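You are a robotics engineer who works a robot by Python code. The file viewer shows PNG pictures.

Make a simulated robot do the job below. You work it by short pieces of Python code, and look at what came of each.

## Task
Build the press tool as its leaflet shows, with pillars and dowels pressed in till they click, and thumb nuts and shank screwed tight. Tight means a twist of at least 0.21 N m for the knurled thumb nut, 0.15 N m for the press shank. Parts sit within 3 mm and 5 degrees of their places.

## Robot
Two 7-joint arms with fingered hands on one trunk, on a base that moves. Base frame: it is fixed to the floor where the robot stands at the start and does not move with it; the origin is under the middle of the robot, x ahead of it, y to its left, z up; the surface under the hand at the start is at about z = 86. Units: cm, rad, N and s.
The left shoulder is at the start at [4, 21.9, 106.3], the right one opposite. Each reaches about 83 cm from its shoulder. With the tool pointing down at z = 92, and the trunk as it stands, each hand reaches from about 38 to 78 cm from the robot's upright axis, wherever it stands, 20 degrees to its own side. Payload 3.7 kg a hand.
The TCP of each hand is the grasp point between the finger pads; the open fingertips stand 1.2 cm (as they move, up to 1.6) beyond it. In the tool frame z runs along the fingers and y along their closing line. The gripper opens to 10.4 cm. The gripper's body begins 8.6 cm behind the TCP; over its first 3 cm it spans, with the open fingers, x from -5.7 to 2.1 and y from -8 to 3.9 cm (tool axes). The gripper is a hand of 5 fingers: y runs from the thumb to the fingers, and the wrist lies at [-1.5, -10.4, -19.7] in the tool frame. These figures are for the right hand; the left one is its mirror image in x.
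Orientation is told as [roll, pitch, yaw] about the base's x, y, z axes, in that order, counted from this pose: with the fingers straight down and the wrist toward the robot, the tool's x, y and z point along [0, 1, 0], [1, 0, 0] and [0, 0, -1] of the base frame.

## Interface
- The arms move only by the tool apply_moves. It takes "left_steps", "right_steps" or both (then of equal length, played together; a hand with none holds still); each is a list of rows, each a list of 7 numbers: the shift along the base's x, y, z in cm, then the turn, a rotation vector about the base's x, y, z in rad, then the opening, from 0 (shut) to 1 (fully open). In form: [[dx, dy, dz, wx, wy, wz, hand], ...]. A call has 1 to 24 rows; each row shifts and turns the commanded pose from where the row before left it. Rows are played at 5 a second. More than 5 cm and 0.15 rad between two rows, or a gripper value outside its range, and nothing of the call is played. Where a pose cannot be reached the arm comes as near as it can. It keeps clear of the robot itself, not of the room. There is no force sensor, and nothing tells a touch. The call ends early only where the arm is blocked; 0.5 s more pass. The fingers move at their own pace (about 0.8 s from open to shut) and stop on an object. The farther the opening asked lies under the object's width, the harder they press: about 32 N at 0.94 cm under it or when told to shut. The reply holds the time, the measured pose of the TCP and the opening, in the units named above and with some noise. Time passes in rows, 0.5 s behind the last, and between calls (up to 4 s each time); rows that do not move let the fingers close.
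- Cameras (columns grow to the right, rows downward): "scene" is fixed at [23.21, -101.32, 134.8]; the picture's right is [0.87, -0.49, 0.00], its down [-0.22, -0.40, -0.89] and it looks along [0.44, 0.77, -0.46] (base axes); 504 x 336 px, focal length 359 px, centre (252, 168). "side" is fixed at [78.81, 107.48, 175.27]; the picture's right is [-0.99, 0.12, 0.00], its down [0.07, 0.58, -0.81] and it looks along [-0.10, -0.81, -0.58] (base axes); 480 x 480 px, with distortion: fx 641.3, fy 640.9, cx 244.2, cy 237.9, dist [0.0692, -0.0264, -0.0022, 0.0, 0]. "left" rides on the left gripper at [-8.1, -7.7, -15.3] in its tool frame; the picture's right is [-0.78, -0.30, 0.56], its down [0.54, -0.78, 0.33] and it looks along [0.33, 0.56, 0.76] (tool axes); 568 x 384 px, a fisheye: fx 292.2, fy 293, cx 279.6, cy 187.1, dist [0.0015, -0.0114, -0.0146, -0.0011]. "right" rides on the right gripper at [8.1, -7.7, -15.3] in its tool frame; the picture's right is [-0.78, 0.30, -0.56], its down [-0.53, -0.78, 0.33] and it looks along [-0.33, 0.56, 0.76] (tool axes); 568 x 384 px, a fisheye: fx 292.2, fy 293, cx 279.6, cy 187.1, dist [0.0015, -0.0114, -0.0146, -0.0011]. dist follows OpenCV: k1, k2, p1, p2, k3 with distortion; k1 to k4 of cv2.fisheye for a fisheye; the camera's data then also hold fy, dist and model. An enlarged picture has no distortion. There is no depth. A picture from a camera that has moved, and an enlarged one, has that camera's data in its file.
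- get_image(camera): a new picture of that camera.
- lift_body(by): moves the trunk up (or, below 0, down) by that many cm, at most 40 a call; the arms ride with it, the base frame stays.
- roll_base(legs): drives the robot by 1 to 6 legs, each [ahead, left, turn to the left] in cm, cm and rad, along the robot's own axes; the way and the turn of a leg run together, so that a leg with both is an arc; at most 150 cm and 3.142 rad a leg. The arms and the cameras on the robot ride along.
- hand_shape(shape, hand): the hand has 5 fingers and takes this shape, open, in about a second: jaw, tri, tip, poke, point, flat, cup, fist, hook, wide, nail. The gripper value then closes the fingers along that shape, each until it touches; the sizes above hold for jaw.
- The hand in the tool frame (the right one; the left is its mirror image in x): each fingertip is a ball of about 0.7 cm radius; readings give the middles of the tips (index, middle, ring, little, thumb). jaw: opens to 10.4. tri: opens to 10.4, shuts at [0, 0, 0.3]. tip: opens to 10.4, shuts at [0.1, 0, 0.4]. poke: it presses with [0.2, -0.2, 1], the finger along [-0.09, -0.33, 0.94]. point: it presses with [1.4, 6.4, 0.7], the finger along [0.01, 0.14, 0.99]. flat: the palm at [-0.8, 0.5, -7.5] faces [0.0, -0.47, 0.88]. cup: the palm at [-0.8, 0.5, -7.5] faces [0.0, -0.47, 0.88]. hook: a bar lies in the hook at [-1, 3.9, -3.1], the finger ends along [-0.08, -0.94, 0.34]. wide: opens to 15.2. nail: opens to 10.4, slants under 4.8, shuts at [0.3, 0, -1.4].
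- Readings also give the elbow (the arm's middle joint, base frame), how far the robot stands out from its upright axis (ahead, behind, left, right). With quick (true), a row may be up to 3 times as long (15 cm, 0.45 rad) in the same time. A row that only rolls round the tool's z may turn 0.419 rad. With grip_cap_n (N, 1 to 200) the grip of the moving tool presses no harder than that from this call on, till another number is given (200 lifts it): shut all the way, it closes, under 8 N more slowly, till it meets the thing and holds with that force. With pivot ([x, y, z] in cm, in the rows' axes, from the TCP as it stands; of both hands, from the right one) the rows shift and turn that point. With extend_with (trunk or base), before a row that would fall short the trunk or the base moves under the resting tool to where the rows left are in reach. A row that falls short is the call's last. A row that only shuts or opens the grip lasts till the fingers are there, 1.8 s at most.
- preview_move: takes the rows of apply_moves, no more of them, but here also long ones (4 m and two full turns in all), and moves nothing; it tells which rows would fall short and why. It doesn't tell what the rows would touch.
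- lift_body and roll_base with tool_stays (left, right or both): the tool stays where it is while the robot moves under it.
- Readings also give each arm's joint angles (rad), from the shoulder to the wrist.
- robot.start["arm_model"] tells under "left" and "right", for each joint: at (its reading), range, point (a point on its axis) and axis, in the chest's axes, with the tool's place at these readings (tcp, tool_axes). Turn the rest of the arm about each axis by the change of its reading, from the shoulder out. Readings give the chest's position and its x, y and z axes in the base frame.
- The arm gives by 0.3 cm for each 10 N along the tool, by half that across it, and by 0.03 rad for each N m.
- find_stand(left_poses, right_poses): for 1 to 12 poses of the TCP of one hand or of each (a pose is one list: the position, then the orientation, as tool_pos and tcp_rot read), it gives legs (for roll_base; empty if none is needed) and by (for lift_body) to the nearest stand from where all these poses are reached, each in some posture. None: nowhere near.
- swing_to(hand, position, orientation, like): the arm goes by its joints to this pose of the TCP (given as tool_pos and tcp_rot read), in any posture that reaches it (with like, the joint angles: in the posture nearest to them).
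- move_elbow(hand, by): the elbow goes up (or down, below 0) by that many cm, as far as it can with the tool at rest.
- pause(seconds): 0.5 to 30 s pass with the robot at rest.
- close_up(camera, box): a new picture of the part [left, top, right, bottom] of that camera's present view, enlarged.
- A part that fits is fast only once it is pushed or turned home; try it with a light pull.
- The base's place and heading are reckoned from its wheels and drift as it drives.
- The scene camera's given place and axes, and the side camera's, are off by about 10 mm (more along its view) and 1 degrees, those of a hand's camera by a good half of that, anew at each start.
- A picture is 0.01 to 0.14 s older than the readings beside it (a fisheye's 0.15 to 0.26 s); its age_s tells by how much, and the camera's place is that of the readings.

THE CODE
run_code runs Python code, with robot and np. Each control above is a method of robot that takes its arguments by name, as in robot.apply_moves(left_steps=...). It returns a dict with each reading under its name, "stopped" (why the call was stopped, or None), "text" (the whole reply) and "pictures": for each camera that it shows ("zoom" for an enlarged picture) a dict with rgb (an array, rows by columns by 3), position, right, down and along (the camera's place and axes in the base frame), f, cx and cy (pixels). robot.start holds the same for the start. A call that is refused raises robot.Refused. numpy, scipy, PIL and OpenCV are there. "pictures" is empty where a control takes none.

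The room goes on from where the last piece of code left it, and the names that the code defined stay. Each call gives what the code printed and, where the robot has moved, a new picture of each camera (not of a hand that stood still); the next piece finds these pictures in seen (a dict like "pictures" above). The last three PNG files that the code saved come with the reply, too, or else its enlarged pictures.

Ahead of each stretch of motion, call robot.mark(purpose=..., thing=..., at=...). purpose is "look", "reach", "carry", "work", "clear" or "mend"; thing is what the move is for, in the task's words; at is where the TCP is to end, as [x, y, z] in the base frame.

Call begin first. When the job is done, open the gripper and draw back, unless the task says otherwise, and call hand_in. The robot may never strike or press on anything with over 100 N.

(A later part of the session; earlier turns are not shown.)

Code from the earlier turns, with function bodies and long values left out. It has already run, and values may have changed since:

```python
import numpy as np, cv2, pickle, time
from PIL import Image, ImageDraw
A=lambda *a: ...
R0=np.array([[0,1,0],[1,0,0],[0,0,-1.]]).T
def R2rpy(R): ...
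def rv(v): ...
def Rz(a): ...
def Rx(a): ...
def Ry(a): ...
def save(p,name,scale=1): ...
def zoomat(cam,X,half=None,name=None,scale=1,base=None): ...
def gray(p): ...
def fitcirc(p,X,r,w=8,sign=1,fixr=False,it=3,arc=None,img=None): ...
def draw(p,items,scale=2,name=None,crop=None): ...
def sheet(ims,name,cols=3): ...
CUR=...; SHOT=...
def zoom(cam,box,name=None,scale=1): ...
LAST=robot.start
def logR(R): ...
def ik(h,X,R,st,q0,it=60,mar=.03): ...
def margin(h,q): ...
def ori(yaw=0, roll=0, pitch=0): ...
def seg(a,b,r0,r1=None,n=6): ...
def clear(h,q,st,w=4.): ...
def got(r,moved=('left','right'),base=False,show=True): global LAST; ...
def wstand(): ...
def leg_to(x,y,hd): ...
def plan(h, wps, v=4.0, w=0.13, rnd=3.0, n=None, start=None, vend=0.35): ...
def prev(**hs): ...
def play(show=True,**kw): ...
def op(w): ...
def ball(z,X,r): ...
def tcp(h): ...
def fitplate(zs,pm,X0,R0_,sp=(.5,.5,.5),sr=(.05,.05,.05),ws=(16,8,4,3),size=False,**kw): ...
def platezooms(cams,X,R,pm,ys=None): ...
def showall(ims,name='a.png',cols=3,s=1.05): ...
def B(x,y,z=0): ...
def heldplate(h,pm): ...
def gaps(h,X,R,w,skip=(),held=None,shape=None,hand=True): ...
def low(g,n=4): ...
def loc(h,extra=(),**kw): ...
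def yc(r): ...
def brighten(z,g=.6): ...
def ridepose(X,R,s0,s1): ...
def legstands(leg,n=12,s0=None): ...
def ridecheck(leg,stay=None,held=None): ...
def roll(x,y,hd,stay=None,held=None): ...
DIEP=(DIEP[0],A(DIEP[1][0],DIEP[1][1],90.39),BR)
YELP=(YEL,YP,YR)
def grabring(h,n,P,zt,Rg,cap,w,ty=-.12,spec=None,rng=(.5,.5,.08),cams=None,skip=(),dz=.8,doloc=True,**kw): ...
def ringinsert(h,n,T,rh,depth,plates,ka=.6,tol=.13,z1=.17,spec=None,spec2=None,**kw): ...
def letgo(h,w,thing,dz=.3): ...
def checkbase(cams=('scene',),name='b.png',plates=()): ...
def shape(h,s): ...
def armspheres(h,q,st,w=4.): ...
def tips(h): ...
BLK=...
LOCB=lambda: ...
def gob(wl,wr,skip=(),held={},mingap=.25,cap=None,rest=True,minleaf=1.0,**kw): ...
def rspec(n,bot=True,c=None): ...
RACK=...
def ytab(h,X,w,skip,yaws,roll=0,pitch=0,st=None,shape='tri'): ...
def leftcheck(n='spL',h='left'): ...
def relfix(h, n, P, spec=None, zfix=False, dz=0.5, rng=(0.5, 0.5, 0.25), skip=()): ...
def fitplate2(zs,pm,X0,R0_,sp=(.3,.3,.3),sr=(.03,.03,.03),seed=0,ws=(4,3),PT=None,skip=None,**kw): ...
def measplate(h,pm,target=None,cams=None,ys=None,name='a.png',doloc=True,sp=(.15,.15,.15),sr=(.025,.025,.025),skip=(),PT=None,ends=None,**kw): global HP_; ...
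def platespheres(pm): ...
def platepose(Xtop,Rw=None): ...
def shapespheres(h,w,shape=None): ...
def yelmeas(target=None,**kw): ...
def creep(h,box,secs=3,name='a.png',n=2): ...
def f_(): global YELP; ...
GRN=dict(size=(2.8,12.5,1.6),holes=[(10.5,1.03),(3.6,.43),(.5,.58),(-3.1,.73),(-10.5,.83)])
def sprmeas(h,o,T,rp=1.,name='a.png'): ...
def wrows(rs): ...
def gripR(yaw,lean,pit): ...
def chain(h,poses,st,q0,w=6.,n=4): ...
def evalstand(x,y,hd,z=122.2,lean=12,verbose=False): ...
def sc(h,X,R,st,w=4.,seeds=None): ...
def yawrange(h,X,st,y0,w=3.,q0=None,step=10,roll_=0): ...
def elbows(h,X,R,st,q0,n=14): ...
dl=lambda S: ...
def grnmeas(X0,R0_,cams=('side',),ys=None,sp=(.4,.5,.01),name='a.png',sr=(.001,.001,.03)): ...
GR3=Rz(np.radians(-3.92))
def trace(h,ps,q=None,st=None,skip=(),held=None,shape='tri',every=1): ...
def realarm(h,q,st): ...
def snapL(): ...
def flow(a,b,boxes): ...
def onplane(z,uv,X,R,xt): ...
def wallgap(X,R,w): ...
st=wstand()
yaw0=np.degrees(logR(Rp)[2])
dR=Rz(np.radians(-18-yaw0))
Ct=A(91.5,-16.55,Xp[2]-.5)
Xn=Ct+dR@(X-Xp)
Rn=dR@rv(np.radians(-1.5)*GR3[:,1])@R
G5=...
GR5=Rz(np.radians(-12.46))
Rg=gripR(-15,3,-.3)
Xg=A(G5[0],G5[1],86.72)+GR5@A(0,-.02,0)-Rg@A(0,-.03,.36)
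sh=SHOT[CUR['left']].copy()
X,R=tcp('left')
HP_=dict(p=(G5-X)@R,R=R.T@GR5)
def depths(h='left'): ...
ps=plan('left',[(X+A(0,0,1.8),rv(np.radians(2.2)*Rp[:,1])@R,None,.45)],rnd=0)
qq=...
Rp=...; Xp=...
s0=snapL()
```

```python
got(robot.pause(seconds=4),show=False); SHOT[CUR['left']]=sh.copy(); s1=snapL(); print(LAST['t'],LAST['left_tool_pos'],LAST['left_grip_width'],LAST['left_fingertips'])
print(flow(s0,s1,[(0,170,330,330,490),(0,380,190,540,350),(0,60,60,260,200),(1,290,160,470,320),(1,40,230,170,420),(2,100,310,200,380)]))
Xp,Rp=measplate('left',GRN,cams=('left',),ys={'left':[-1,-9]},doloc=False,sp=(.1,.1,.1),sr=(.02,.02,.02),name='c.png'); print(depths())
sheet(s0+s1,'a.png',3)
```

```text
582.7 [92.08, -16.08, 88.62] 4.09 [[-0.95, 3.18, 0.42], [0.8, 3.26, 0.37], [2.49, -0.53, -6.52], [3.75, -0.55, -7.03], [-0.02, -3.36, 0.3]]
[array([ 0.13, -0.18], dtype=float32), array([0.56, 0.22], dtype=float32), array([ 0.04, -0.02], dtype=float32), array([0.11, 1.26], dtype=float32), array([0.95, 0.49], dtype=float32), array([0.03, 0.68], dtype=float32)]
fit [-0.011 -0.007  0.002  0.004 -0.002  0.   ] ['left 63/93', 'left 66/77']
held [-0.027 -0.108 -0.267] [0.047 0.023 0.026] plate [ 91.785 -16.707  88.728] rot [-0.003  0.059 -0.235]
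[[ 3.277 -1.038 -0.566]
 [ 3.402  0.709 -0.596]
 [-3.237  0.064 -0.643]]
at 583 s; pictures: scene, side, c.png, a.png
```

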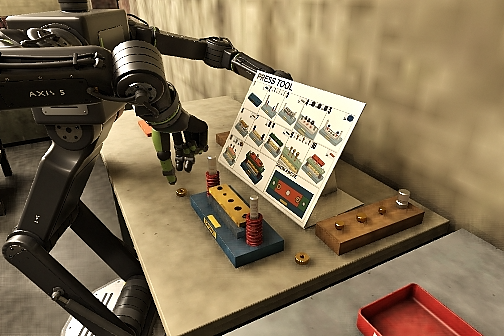

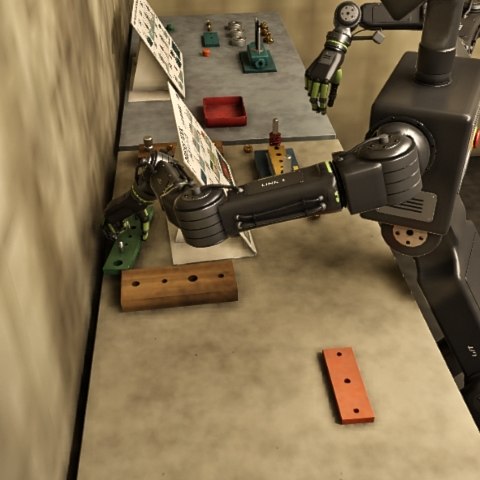

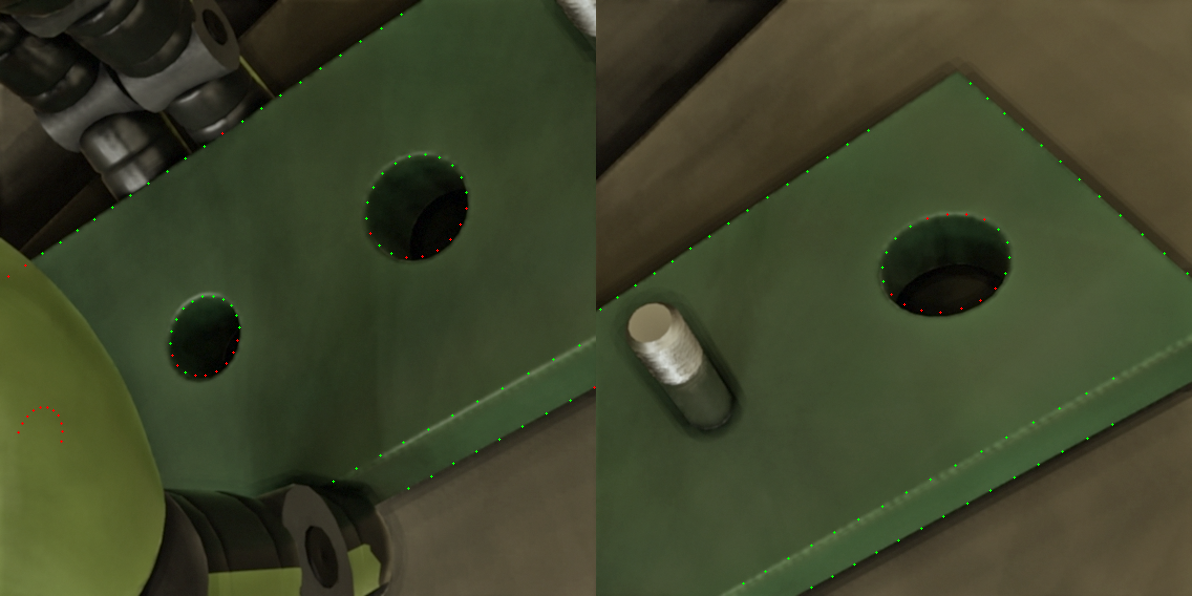

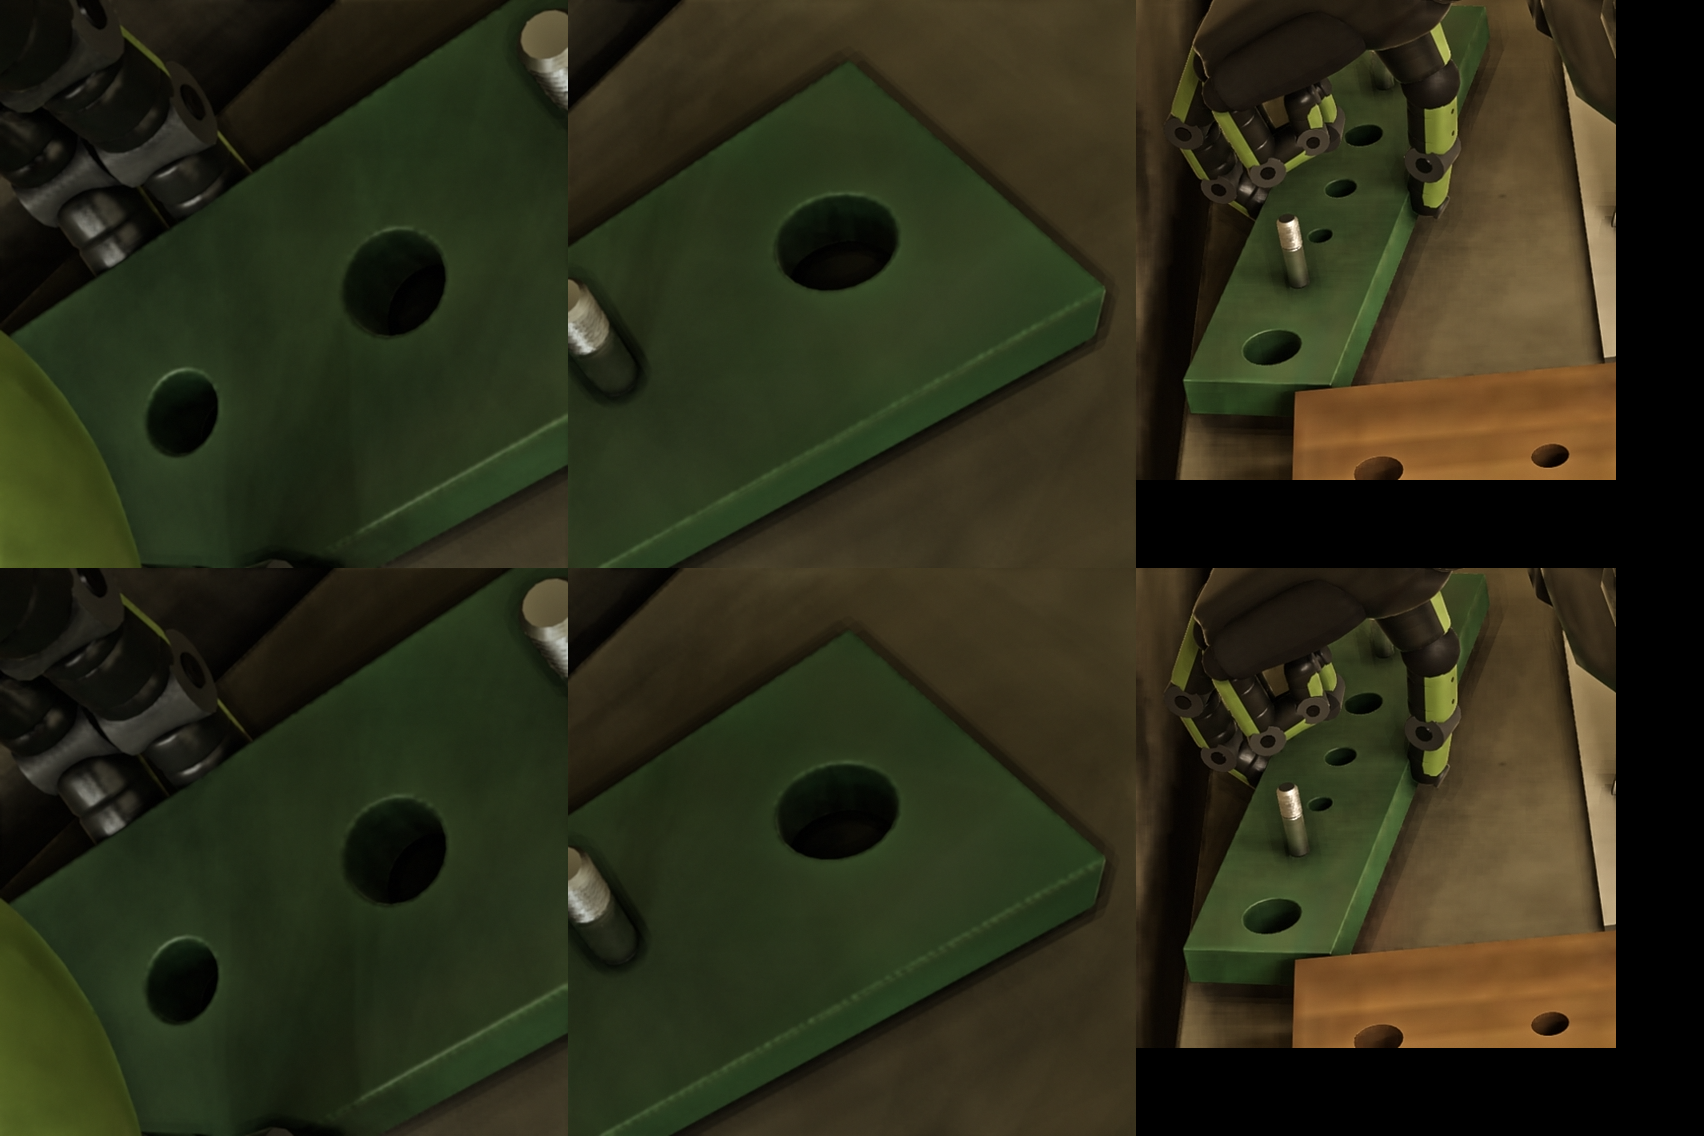

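```python
X,R=tcp('left'); Xp,Rp=heldplate('left',GRN); PSP=platespheres(GRN)
STS=np.vstack([seg(A(0,y,.5),A(0,y,2.7),.4,n=3) for y in(6.6,-6.6)]); PSP=np.vstack([PSP,np.hstack([STS[:,:3]@HP_['R'].T+HP_['p'],STS[:,3:]])])
def pp(c,yaw,rollx=0,pit=0):
    Rw=Rz(np.radians(yaw))@Ry(np.radians(pit))@Rx(np.radians(rollx)); return platepose(A(c),Rw)
def trace2(ps,st=None,q=None,every=1):
    st=wstand() if st is None else st; qq=A(LAST['left_joint angles']) if q is None else q
    for i,p in enumerate(ps):
        qq,e=ik('left',p[0],p[1],st,qq,mar=0); g=gaps('left',p[0],p[1],5.1,held=PSP,hand=False); g2=gaps('left',p[0],p[1],5.1); c=clear('left',qq,st,5.1)
        if i%every==0 or i==len(ps)-1: print(i,np.round(p[0],1),np.round([dl(S) for S in realarm('left',qq,st)],1),'kn %.2f'%wallgap(p[0],p[1],5.1),'hand',low(g2,1),'plate',low(g,3),'m %.2f e %.1f ch %.1f'%(margin('left',qq).min(),e,c['chest']))
    return qq
wps=[(*pp((91.75,-16.6,91.5),-13.5,0,7),None,.7),(*pp((91.3,-11,92.8),-12,0,6),None,1.5),(*pp((88.5,2,94.5),-11,0,1),None,2.5),(*pp((85.5,9.5,95.5),-12,0,0),None,2.5)]
ps=plan('left',wps,rnd=1.6,w=.06); q=trace2(ps); print(q); prev(left=ps)
```

```text
0 [ 91.9 -16.7  88.5] [1.6 0.8 1.7 9.8] kn 0.53 hand {'bench': 1.21} plate {'bench': 0.84, 'rack': 0.86, 'wall': 1.83} m 0.88 e 0.0 ch 11.4
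1 [ 91.9 -16.7  89.1] [1.4 0.9 1.5 9.8] kn 0.50 hand {'wall': 1.71} plate {'rack': 0.82, 'bench': 1.5, 'wall': 1.84} m 0.88 e 0.0 ch 11.5
2 [ 91.9 -16.7  89.8] [1.3 1.3 1.3 9.7] kn 0.47 hand {'wall': 1.67} plate {'rack': 0.79, 'wall': 1.85, 'bench': 2.17} m 0.87 e 0.0 ch 11.5
3 [ 91.8 -16.6  90.5] [1.4 1.9 1.1 9.7] kn 0.44 hand {'wall': 1.64} plate {'rack': 0.78, 'wall': 1.86, 'bench': 2.83} m 0.85 e 0.0 ch 11.5
4 [ 91.8 -16.5  91. ] [1.5 2.5 1.2 9.9] kn 0.44 hand {'wall': 1.6} plate {'rack': 1.0, 'wall': 1.89, 'bench': 3.37} m 0.84 e 0.0 ch 11.6
5 [ 91.7 -15.6  91.5] [ 1.7  2.8  1.2 10.8] kn 0.52 hand {'wall': 1.68} plate {'rack': 1.11, 'wall': 2.04, 'bench': 3.82} m 0.83 e 0.0 ch 11.8
6 [ 91.6 -14.2  91.8] [ 1.9  2.9  1.2 12.2] kn 0.68 hand {'wall': 1.88} plate {'rack': 1.41, 'wall': 2.26, 'bench': 4.16} m 0.82 e 0.0 ch 12.3
7 [ 91.5 -12.8  92.1] [ 1.9  3.3  1.1 13.6] kn 0.84 hand {'wall': 2.05} plate {'rack': 1.73, 'wall': 2.48, 'bench': 4.49} m 0.81 e 0.0 ch 12.7
8 [ 91.4 -11.4  92.4] [ 2.   4.   1.2 15. ] kn 1.01 hand {'wall': 2.21} plate {'rack': 2.0, 'wall': 2.71, 'bench': 4.82} m 0.80 e 0.0 ch 13.1
9 [91.1 -9.6 92.7] [ 1.9  5.2  1.  16.8] kn 1.40 hand {'wall': 2.61} plate {'rack': 2.24, 'wall': 3.12, 'bench': 5.12} m 0.79 e 0.0 ch 13.6
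10 [90.6 -7.3 93. ] [ 2.7  7.1  1.3 19.2] kn 2.00 hand {'leaf': 2.54} plate {'rack': 2.47, 'wall': 3.71, 'leaf': 5.16} m 0.79 e 0.0 ch 14.3
11 [90.1 -5.  93.3] [ 4.2  9.2  3.2 21.6] kn 2.61 hand {'leaf': 1.91} plate {'rack': 2.64, 'wall': 4.31, 'leaf': 4.9} m 0.77 e 0.0 ch 14.9
12 [89.6 -2.7 93.6] [ 6.1 11.5  5.6 24. ] kn 3.21 hand {'leaf': 1.28} plate {'rack': 2.98, 'leaf': 4.74, 'wall': 4.9} m 0.69 e 0.0 ch 15.5
13 [89.1 -0.3 93.9] [ 8.3 13.8  8.  26.3] kn 3.82 hand {'leaf': 0.89} plate {'rack': 3.33, 'leaf': 5.46, 'wall': 5.5} m 0.61 e 0.0 ch 16.1
14 [88.6  2.  94.2] [10.6 16.2 10.3 28.7] kn 4.46 hand {'leaf': 1.89} plate {'rack': 3.67, 'wall': 6.12, 'foot': 6.75} m 0.54 e 0.0 ch 16.7
15 [87.7  4.2 94.5] [12.8 18.5 12.7 31. ] kn 5.38 hand {'leaf': 3.65} plate {'rack': 3.98, 'foot': 6.94, 'wall': 6.98} m 0.48 e 0.0 ch 17.2
16 [86.8  6.4 94.8] [15.2 20.9 15.  33.4] kn 6.34 hand {'rack': 4.57} plate {'rack': 4.29, 'foot': 7.4, 'bench': 7.47} m 0.42 e 0.0 ch 17.7
17 [86.   8.5 95.1] [17.4 23.1 17.3 35.6] kn 7.25 hand {'rack': 4.95} plate {'rack': 4.58, 'bench': 7.76, 'foot': 8.29} m 0.36 e 0.0 ch 18.1
18 [85.6  9.5 95.2] [18.4 24.1 18.3 36.6] kn 7.68 hand {'rack': 5.16} plate {'rack': 4.72, 'bench': 7.9, 'foot': 8.83} m 0.34 e 0.0 ch 18.3
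[ 1.318  1.385 -1.574  2.172  0.745 -1.103  1.323]
preview: ['every row is in reach']
at 583 s; pictures: scene, side
```

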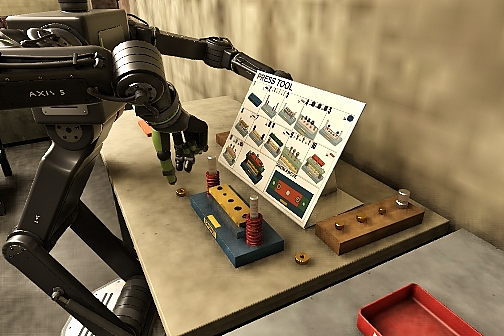

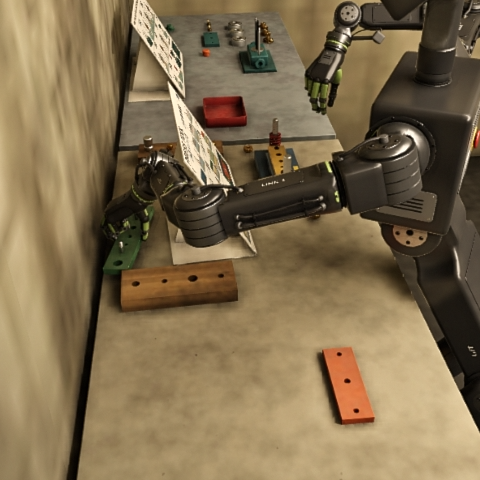

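```python
wps=[(*pp((91.75,-16.6,91.5),-13.5,0,7),None,.7),(*pp((91.5,-10,92.5),-12.5,0,7),None,1.5),(*pp((91,1,93.3),-12,0,4),None,2.2),(*pp((86.5,10,95.5),-14,0,0),None,2.2)]
ps=plan('left',wps,rnd=1.6,w=.06); qE=trace2(ps,every=2); XE,RE=ps[-1][:2]; psOut=ps
for SCx,SCy,SCh in[(18,-27.5,4),(17,-28.5,0),(16,-29,4),(15,-29,-4)]:
    leg=leg_to(SCx,SCy,np.radians(SCh)); S=legstands(leg); W={}
    for s in S:
        Xs,Rs=ridepose(XE,RE,S[0],s); g=gaps('left',Xs,Rs,5.1,held=PSP); Xr,Rr=ridepose(*tcp('right'),S[0],s); g.update({'R'+k:v for k,v in gaps('right',Xr,Rr,3.2).items()})
        for k,v in g.items(): W[k]=min(W.get(k,99),v)
    st2=S[-1]; print((SCx,SCy,SCh),'left ends',Xs,np.degrees(R2rpy(Rs))[2].round(1),'right',Xr,low(W,3),'leg dist',min(np.hypot(s[0]-35,s[1]+56) for s in S).round(1))
    w2=[(*pp((57,-12,101),10),None),(*pp((53.5,-31,103),0),None),(*pp(B(0,0,13),-1.2),None),(*pp(B(0,0,7.6),-1.2),None)]
    p2=plan('left',w2,start=(Xs,Rs),rnd=5,v=3); qq=qE; ms=[]
    for p in p2:
        qq,e=ik('left',p[0],p[1],st2,qq,mar=0); ms.append((margin('left',qq).min(),-e,clear('left',qq,st2,5.1)['chest']))
    print('   ',np.round(np.min(ms,0),2),np.round(ms[-1],2),qq)
```

```text
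0 [ 91.9 -16.7  88.5] [1.6 0.8 1.7 9.8] kn 0.53 hand {'bench': 1.21} plate {'bench': 0.84, 'rack': 0.86, 'wall': 1.83} m 0.88 e 0.0 ch 11.4
2 [ 91.9 -16.7  89.8] [1.3 1.3 1.3 9.7] kn 0.47 hand {'wall': 1.67} plate {'rack': 0.78, 'wall': 1.85, 'bench': 2.21} m 0.87 e 0.0 ch 11.5
4 [ 91.8 -16.4  91. ] [1.6 2.5 1.2 9.9] kn 0.43 hand {'wall': 1.58} plate {'rack': 1.01, 'wall': 1.89, 'bench': 3.4} m 0.84 e 0.0 ch 11.6
6 [ 91.7 -13.9  91.6] [ 2.1  3.1  1.4 12.5] kn 0.58 hand {'wall': 1.72} plate {'rack': 1.28, 'wall': 2.13, 'bench': 3.99} m 0.82 e 0.0 ch 12.3
8 [ 91.6 -10.9  92.1] [ 2.6  4.5  1.7 15.4] kn 0.77 hand {'wall': 1.94} plate {'rack': 1.72, 'wall': 2.41, 'bench': 4.43} m 0.81 e 0.0 ch 13.2
10 [91.5 -7.2 92.4] [ 3.8  7.2  2.3 19.1] kn 1.06 hand {'wall': 2.27} plate {'rack': 2.03, 'wall': 2.72, 'bench': 4.81} m 0.82 e 0.0 ch 14.2
12 [91.3 -2.9 92.7] [ 6.8 11.1  5.6 23.4] kn 1.42 hand {'rack': 2.57} plate {'rack': 2.12, 'wall': 3.06, 'bench': 5.18} m 0.79 e 0.0 ch 15.3
14 [90.9  1.4 93.1] [10.5 15.1  9.5 27.6] kn 1.99 hand {'rack': 2.85} plate {'rack': 2.45, 'wall': 3.59, 'bench': 5.63} m 0.69 e 0.0 ch 16.3
16 [89.   5.2 94.1] [14.1 19.2 13.5 31.8] kn 4.07 hand {'rack': 3.72} plate {'rack': 3.45, 'wall': 5.4, 'bench': 6.63} m 0.54 e 0.0 ch 17.3
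18 [87.1  9.  95. ] [18.1 23.4 17.8 36.1] kn 6.15 hand {'rack': 4.84} plate {'rack': 4.46, 'wall': 7.22, 'bench': 7.64} m 0.41 e 0.0 ch 18.2
19 [86.6 10.  95.2] [19.2 24.5 18.9 37.2] kn 6.69 hand {'rack': 5.23} plate {'rack': 4.72, 'wall': 7.69, 'bench': 7.9} m 0.38 e 0.0 ch 18.3
(18, -27.5, 4) left ends [60.038 10.798 95.234] 18.7 right [ 51.805 -60.919 104.801] {'rack': 4.72, 'RPR': 5.8, 'red': 6.79} leg dist 33.2
    [ 0.13 -0.02  5.  ] [ 0.24 -0.02  5.  ] [ 1.373 -0.159 -1.669  1.884  0.719 -1.758  1.889]
(17, -28.5, 0) left ends [61.607  6.773 95.234] 14.7 right [ 48.392 -64.195 104.801] {'leaf': 2.97, 'rack': 4.72, 'wall': 7.69} leg dist 32.9
    [ 0.1  -0.02  6.05] [ 0.23 -0.02  6.05] [ 1.375 -0.06  -1.66   1.939  0.718 -1.774  1.908]
(16, -29, 4) left ends [58.038  9.298 95.234] 18.7 right [ 49.805 -62.419 104.801] {'rack': 4.72, 'leaf': 6.35, 'RPR': 6.89} leg dist 33.0
    [ 0.19 -0.02  5.7 ] [ 0.29 -0.02  5.7 ] [ 1.379 -0.094 -1.66   1.889  0.713 -1.717  1.842]
(15, -29, -4) left ends [61.959  3.075 95.234] 10.7 right [ 43.826 -66.798 104.801] {'leaf': 0.16, 'rack': 4.72, 'foot': 7.6} leg dist 33.6
    [ 0.11 -0.02  7.1 ] [ 0.24 -0.02  7.1 ] [ 1.378  0.039 -1.646  1.957  0.717 -1.765  1.899]
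at 583 s; pictures: none, as the robot has not moved
```

```python
assert prev(left=psOut)
play(left=psOut,show=False); print(LAST['t'],LAST['left_tool_pos'],LAST['left_grip_width'],LAST['left_fingertips'],LAST['left_joint angles'])
Xp,Rp=measplate('left',GRN,cams=('left',),ys={'left':[-1,-9]},doloc=False,sp=(.1,.1,.1),sr=(.02,.02,.02),name='c.png'); print(depths())
st=A(16.5,-28.7,122.2,np.radians(4))
print([round(sc('right',A(86.9,-57.5,92.4),ori(yw),st,3),1) for yw in(0,10,25,40,55)],[round(sc('right',A(80.9,-57.2,90.4),ori(yw),st,3),1) for yw in(0,10,25,40,55,70)],sc('left',A(52.3,32.5,87.1),ori(-1.5),st,6))
print(ridecheck(leg_to(16.5,-28.7,np.radians(4)),held={'left':PSP}))
```

```text
preview: ['every row is in reach']
587.5 [86.71, 10.65, 95.29] 4.05 [[-0.95, 3.18, 0.42], [0.8, 3.26, 0.37], [2.49, -0.53, -6.52], [3.75, -0.55, -7.03], [0.15, -3.3, 0.28]] [1.372, 1.407, -1.614, 2.143, 0.784, -1.045, 1.25]
fit [-0.018  0.011 -0.096  0.003 -0.026 -0.007] ['left 66/92', 'left 66/78']
held [-0.018 -0.13  -0.172] [ 0.057 -0.001  0.019] plate [86.208 10.134 95.42 ] rot [ 0.007 -0.027 -0.252]
[[ 3.291 -1.027 -0.54 ]
 [ 3.404  0.721 -0.589]
 [-3.167  0.201 -0.46 ]]
[np.float64(-0.8), np.float64(-0.5), np.float64(2.0), np.float64(3.1), -9] [np.float64(-0.3), np.float64(1.1), np.float64(3.6), np.float64(6.1), np.float64(7.4), np.float64(3.5)] 8.996060806873171
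left ends [58.431  9.391 95.251] {'jm': 3.7, 'rack': 4.72, 'err': 5.0, 'leaf': 6.35, 'red': 7.06}
right ends [ 50.322 -62.053 105.03 ] {'err': 5.0, 'jm': 5.02, 'PR': 6.75, 'sprR': 10.08, 'yellow': 12.71}
True
at 588 s; pictures: scene, left, side, c.png
```

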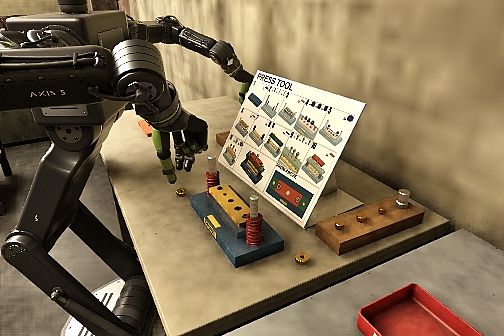

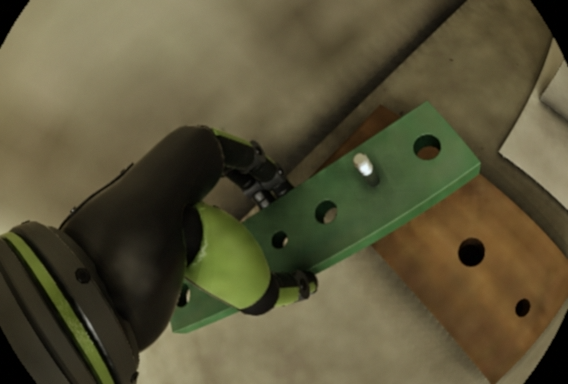

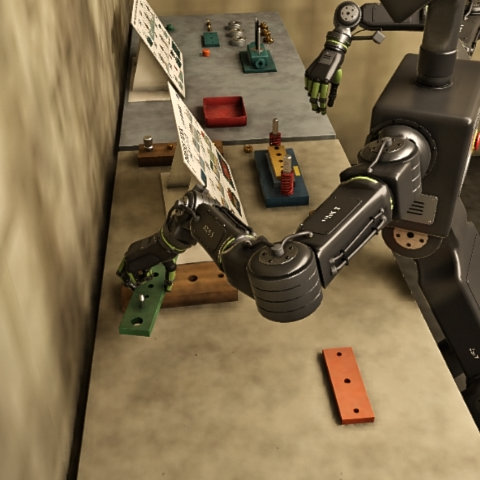

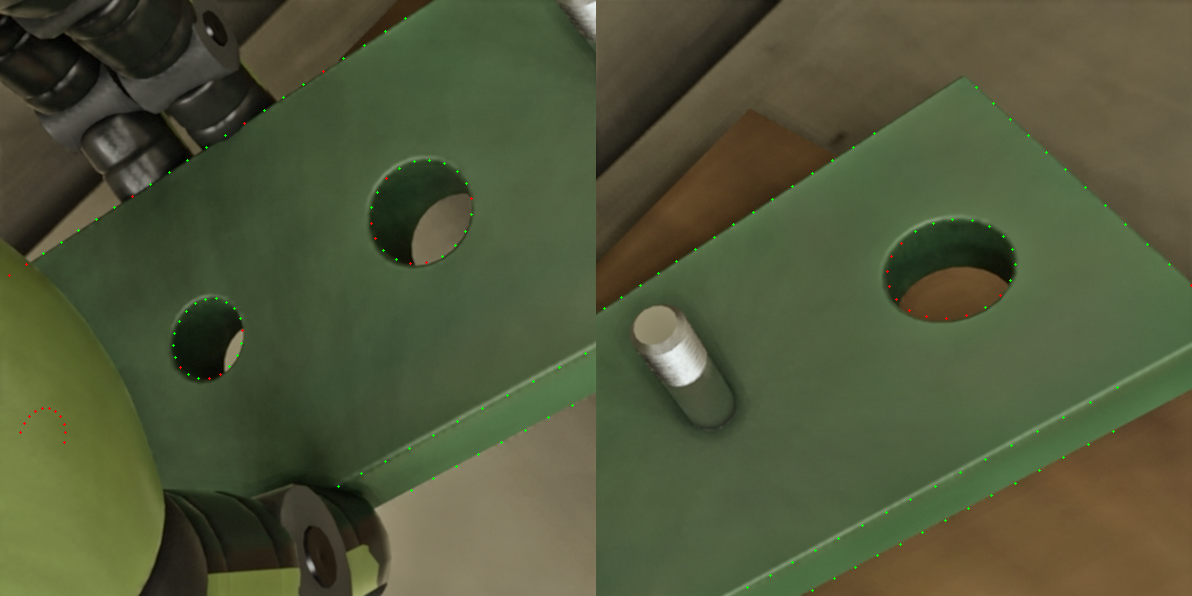

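```python
s2=snapL()
print(flow(s1,s2,[(0,170,330,330,490),(0,380,190,540,350),(0,60,60,260,200),(1,290,160,470,320),(1,40,230,170,420)]))
def blend(a,b): 
    ga=gray(a); gb=gray(b); ga=(ga-ga.mean())/ga.std(); gb=(gb-gb.mean())/gb.std(); return Image.fromarray(np.clip(np.stack([ga,gb,gb],-1)*50+128,0,255).astype(np.uint8))
tz=zoom('left',[270,240,350,320])
sheet([blend(s1[0],s2[0]),blend(s1[1],s2[1]),Image.fromarray(brighten(tz)['rgb'])],'a.png',3)
z=zoomat('side',Xp); draw(z,[('loop',ball(z,p,.67),(0,255,255)) for p in tips('left')],2,'b.png')
```

```text
[array([-9.72,  2.96], dtype=float32), array([-35.7, -14.4], dtype=float32), array([0.48, 0.96], dtype=float32), array([5.35, 7.75], dtype=float32), array([3.29, 5.25], dtype=float32)]
at 588 s; pictures: a.png, b.png
```

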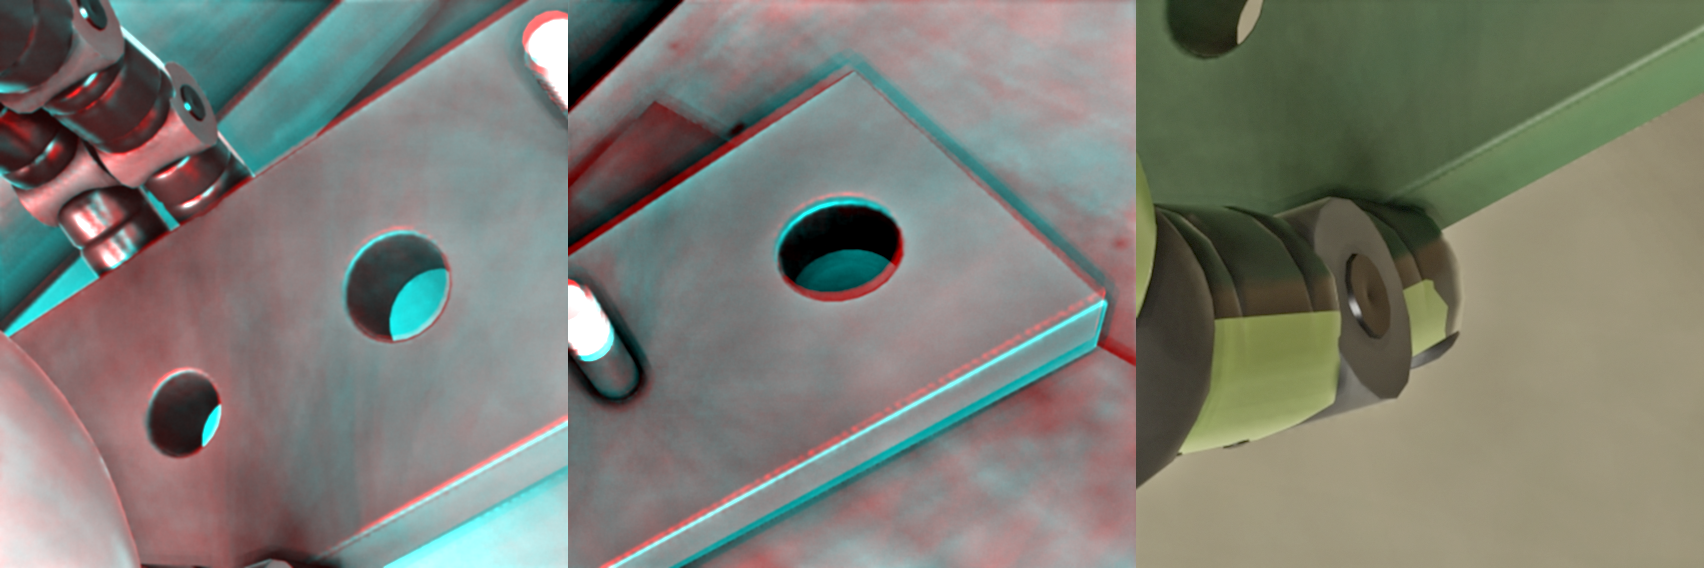

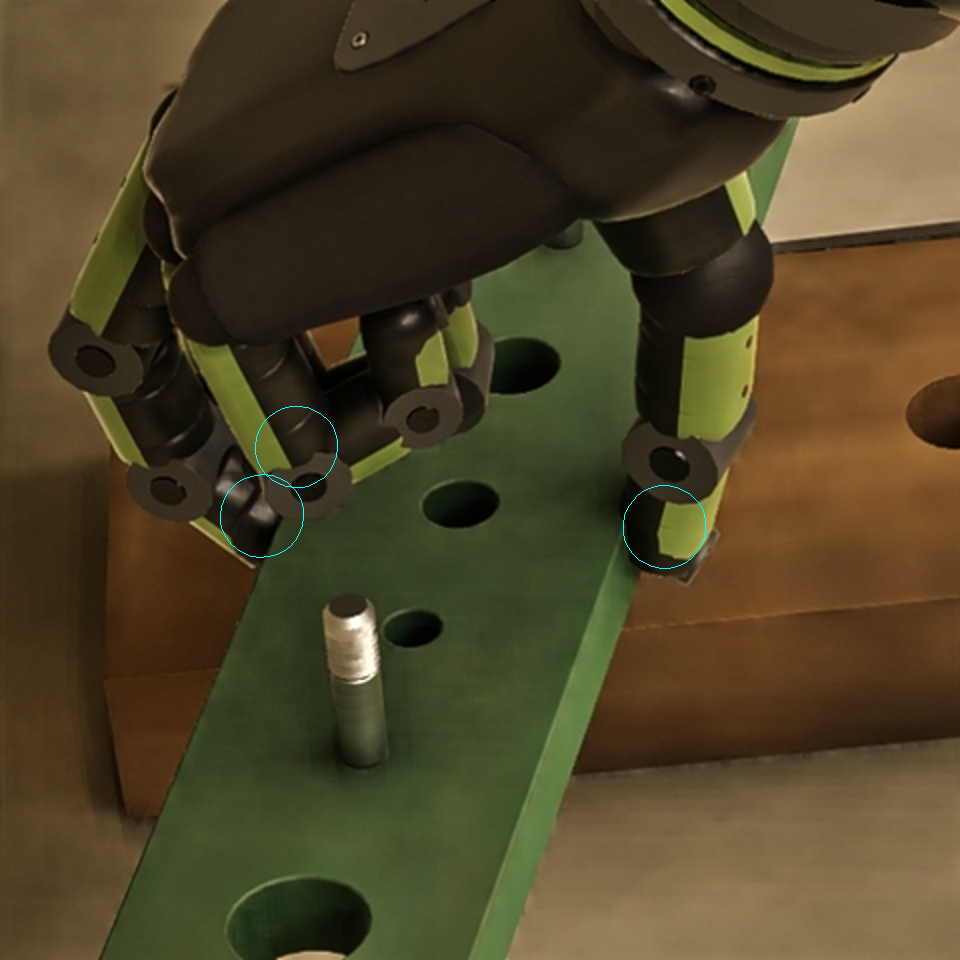

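```python
roll(17.5,-28.2,4,held={'left':PSP})
loc('right',plates=[DIEP,YELP],extra=[BLK],wide=True)
print(LAST['left_grip_width'],LAST['left_fingertips'])
Xp,Rp=measplate('left',GRN,cams=('left',),ys={'left':[-1,-9]},doloc=False,sp=(.1,.1,.1),sr=(.02,.02,.02),name='c.png'); print(depths())
s3=snapL(); sheet([blend(s2[0],s3[0]),blend(s2[1],s3[1])],'a.png',3)
```

```text
leg [ -5.662 -32.887   0.596]
left ends [59.431  9.891 95.251] {'jm': 3.7, 'rack': 4.72, 'err': 5.0, 'leaf': 6.5, 'red': 7.02}
right ends [ 51.322 -61.553 105.03 ] {'err': 5.0, 'jm': 5.02, 'PR': 6.29, 'sprR': 9.82, 'yellow': 12.53}
t 590.3 stopped None chest [17.78, -27.45, 121.91]
  left [59.9, 10.36, 95.3] [-0.046, -0.026, 0.316] w 4.03 q [1.37, 1.407, -1.614, 2.145, 0.784, -1.047, 1.25] elb [24.92, 26.11, 120.37]
  right [51.42, -61.25, 105.07] [-0.004, 0.001, 1.401] w 3.14 q [0.92, 1.724, -0.892, 2.011, 2.241, -1.237, -1.124] elb [22.98, -80.73, 124.95]
stand [ 17.355 -27.709 121.89    0.06 ] 3.4419124092867777
wide [ 0.758  0.    -0.2   -0.4  ]
located right d [ 0.023 -0.053  0.025] [ 0.    -0.001  0.007] good 378/444 tcp [ 51.194 -61.04  104.912]
 stand [-0.409 -0.027  0.005]
4.03 [[-0.95, 3.18, 0.42], [0.82, 3.16, 0.38], [2.49, -0.53, -6.52], [3.75, -0.55, -7.03], [0.15, -3.3, 0.28]]
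fit [ 0.019  0.015 -0.034 -0.003 -0.002 -0.002] ['left 62/92', 'left 61/78']
held [-0.007 -0.109 -0.138] [ 0.054 -0.002  0.017] plate [59.234 10.119 95.447] rot [ 0.011 -0.024  0.34 ]
[[ 3.271 -1.027 -0.511]
 [ 3.281  0.743 -0.566]
 [-3.189  0.189 -0.423]]
at 591 s; pictures: scene, right, left, side, b.png, c.png, a.png
```

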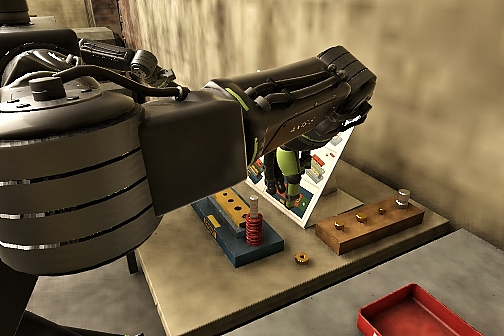

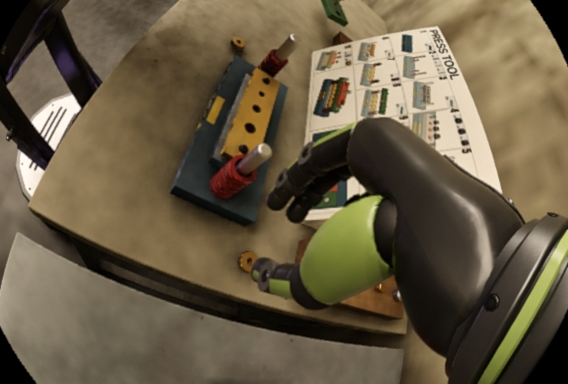

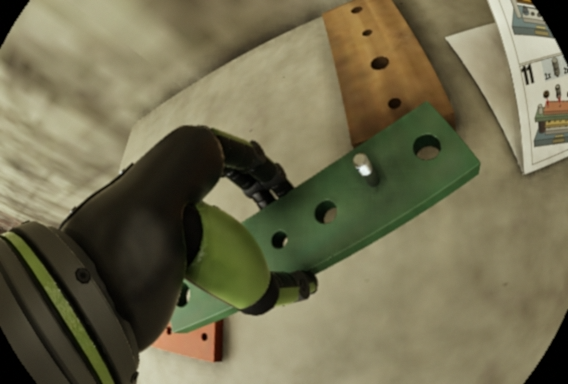

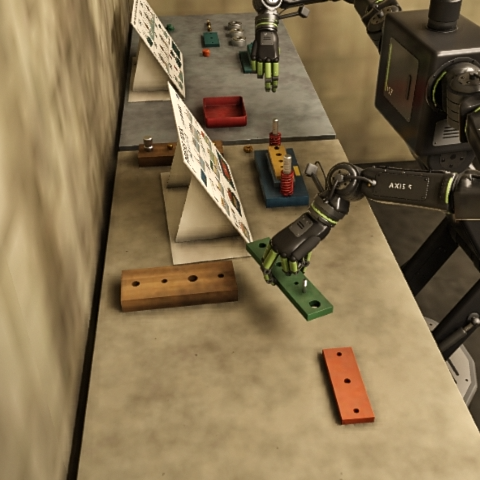

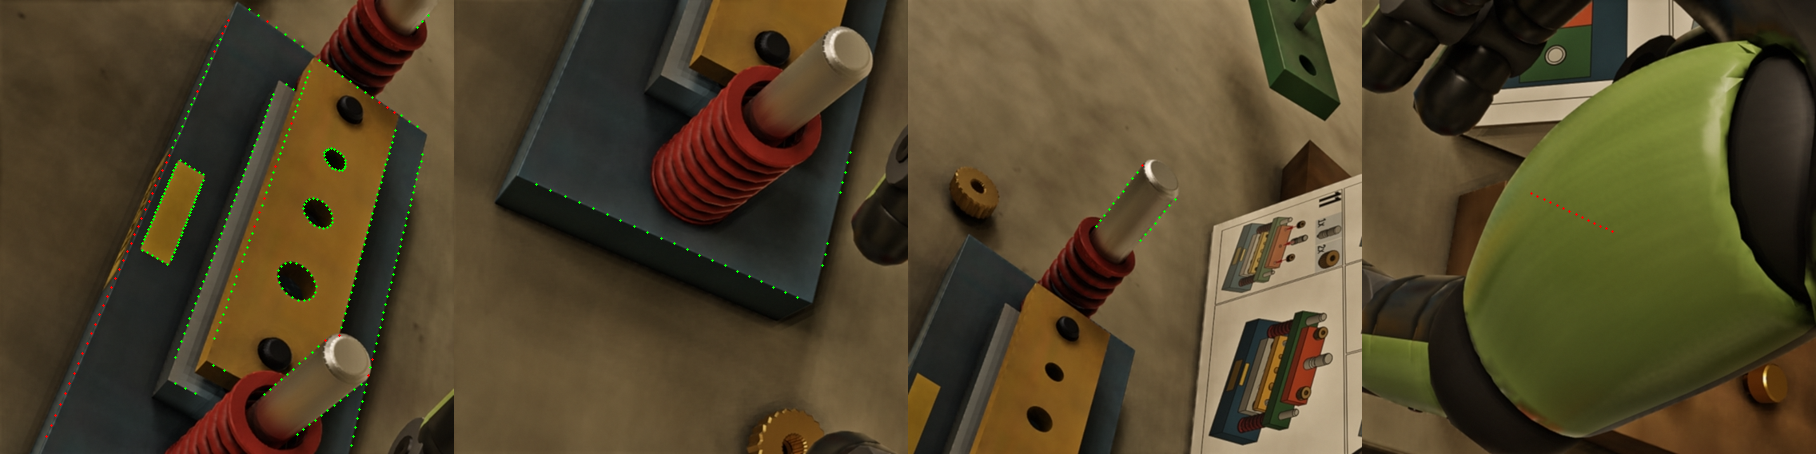

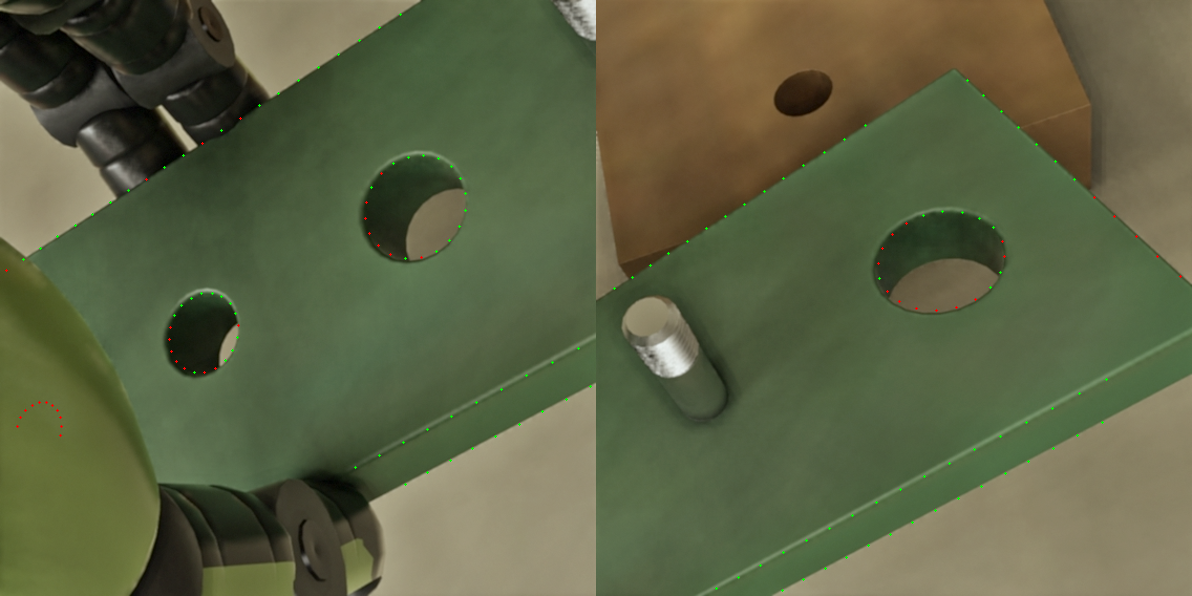

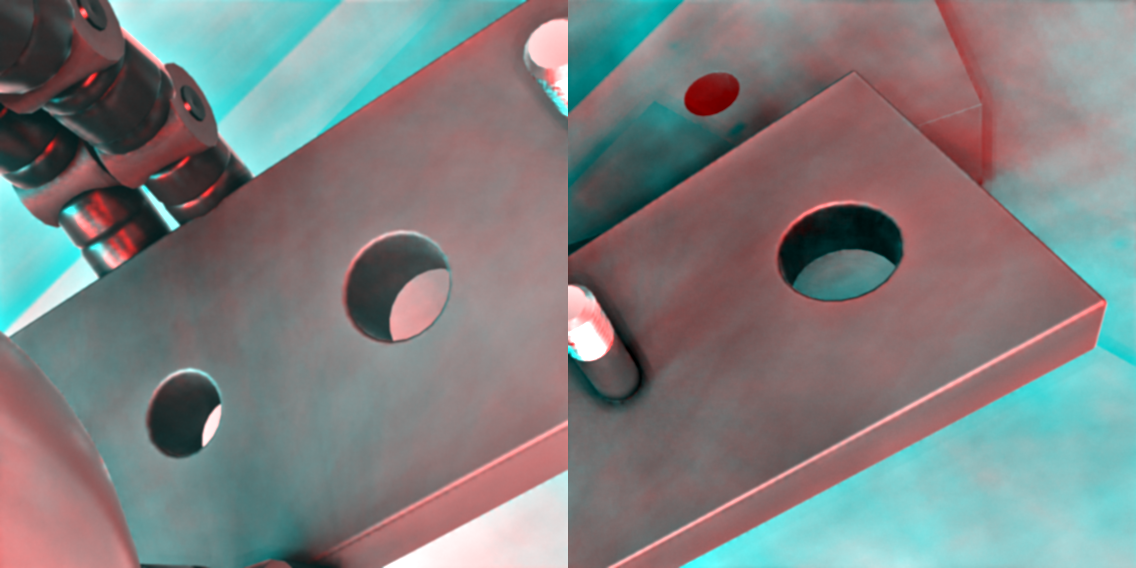

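```python
loc('left',base=False,extra=[RACK],circles=['rk1','rk2','rk3'],boxes=[(Xp,Rp,GRN['size'])],name=None)
Xp,Rp=heldplate('left',GRN)
for it in range(2):
    zs=platezooms(('left','side'),Xp,Rp,GRN,{'left':[-1,-9],'side':[7,-6]})
    Xp,Rp,ims=fitplate(zs,GRN,Xp,Rp,sp=(.15,.15,.15),sr=(.02,.02,.02),ws=(6,4,3),size=True)
    rr=[]
    for i,(y,r) in enumerate(GRN['holes']):
        z=zs[2] if y>3 else zs[0] if y>-5 else zs[1]; Q,r2,e,_=fitcirc(brighten(z,.75),Xp+Rp@A(0,y,0),r,w=6,sign=1,arc=None if y>3 else (np.radians(-60),np.radians(120))); rr.append((round(r2,3),np.round((Q-Xp)@Rp,2)[:2].tolist(),round(e,2)))
    print(rr)
    GRN['holes']=[(10.5,1.05),(3.6,.45),(.5,.6),(-3.1,.75),(-10.5,.85)]
showall(ims,'a.png',cols=2,s=1.3); X,R=tcp('left'); print((Xp-X)@R,logR(R0@R.T@Rp))
```

```text
located left d [ 0.294  0.254 -0.019] [ 0.005 -0.002 -0.006] good 151/164 tcp [59.631 10.411 95.29 ]
fit [59.493 10.443 95.429 -0.003  0.002  0.     2.77  12.604  1.557] ['left 58/191', 'left 64/191', 'side 148/217', 'side 119/217']
[(np.float64(1.053), [-0.01, 10.53], 0.44), (np.float64(0.446), [-0.01, 3.6], 0.25), (np.float64(0.623), [-0.01, 0.47], 0.28), (np.float64(0.773), [-0.01, -3.14], 0.17), (np.float64(0.875), [-0.01, -10.53], 0.24)]
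fit [59.497 10.434 95.427 -0.    -0.     0.     2.769 12.605  1.555] ['left 63/190', 'left 65/190', 'side 154/218', 'side 123/218']
[(np.float64(1.053), [-0.01, 10.54], 0.45), (np.float64(0.446), [-0.01, 3.61], 0.24), (np.float64(0.622), [-0.0, 0.48], 0.26), (np.float64(0.772), [-0.01, -3.13], 0.18), (np.float64(0.875), [-0.01, -10.52], 0.23)]
[ 0.058 -0.117 -0.142] [0.052 0.001 0.018]
at 591 s; pictures: a.png
```

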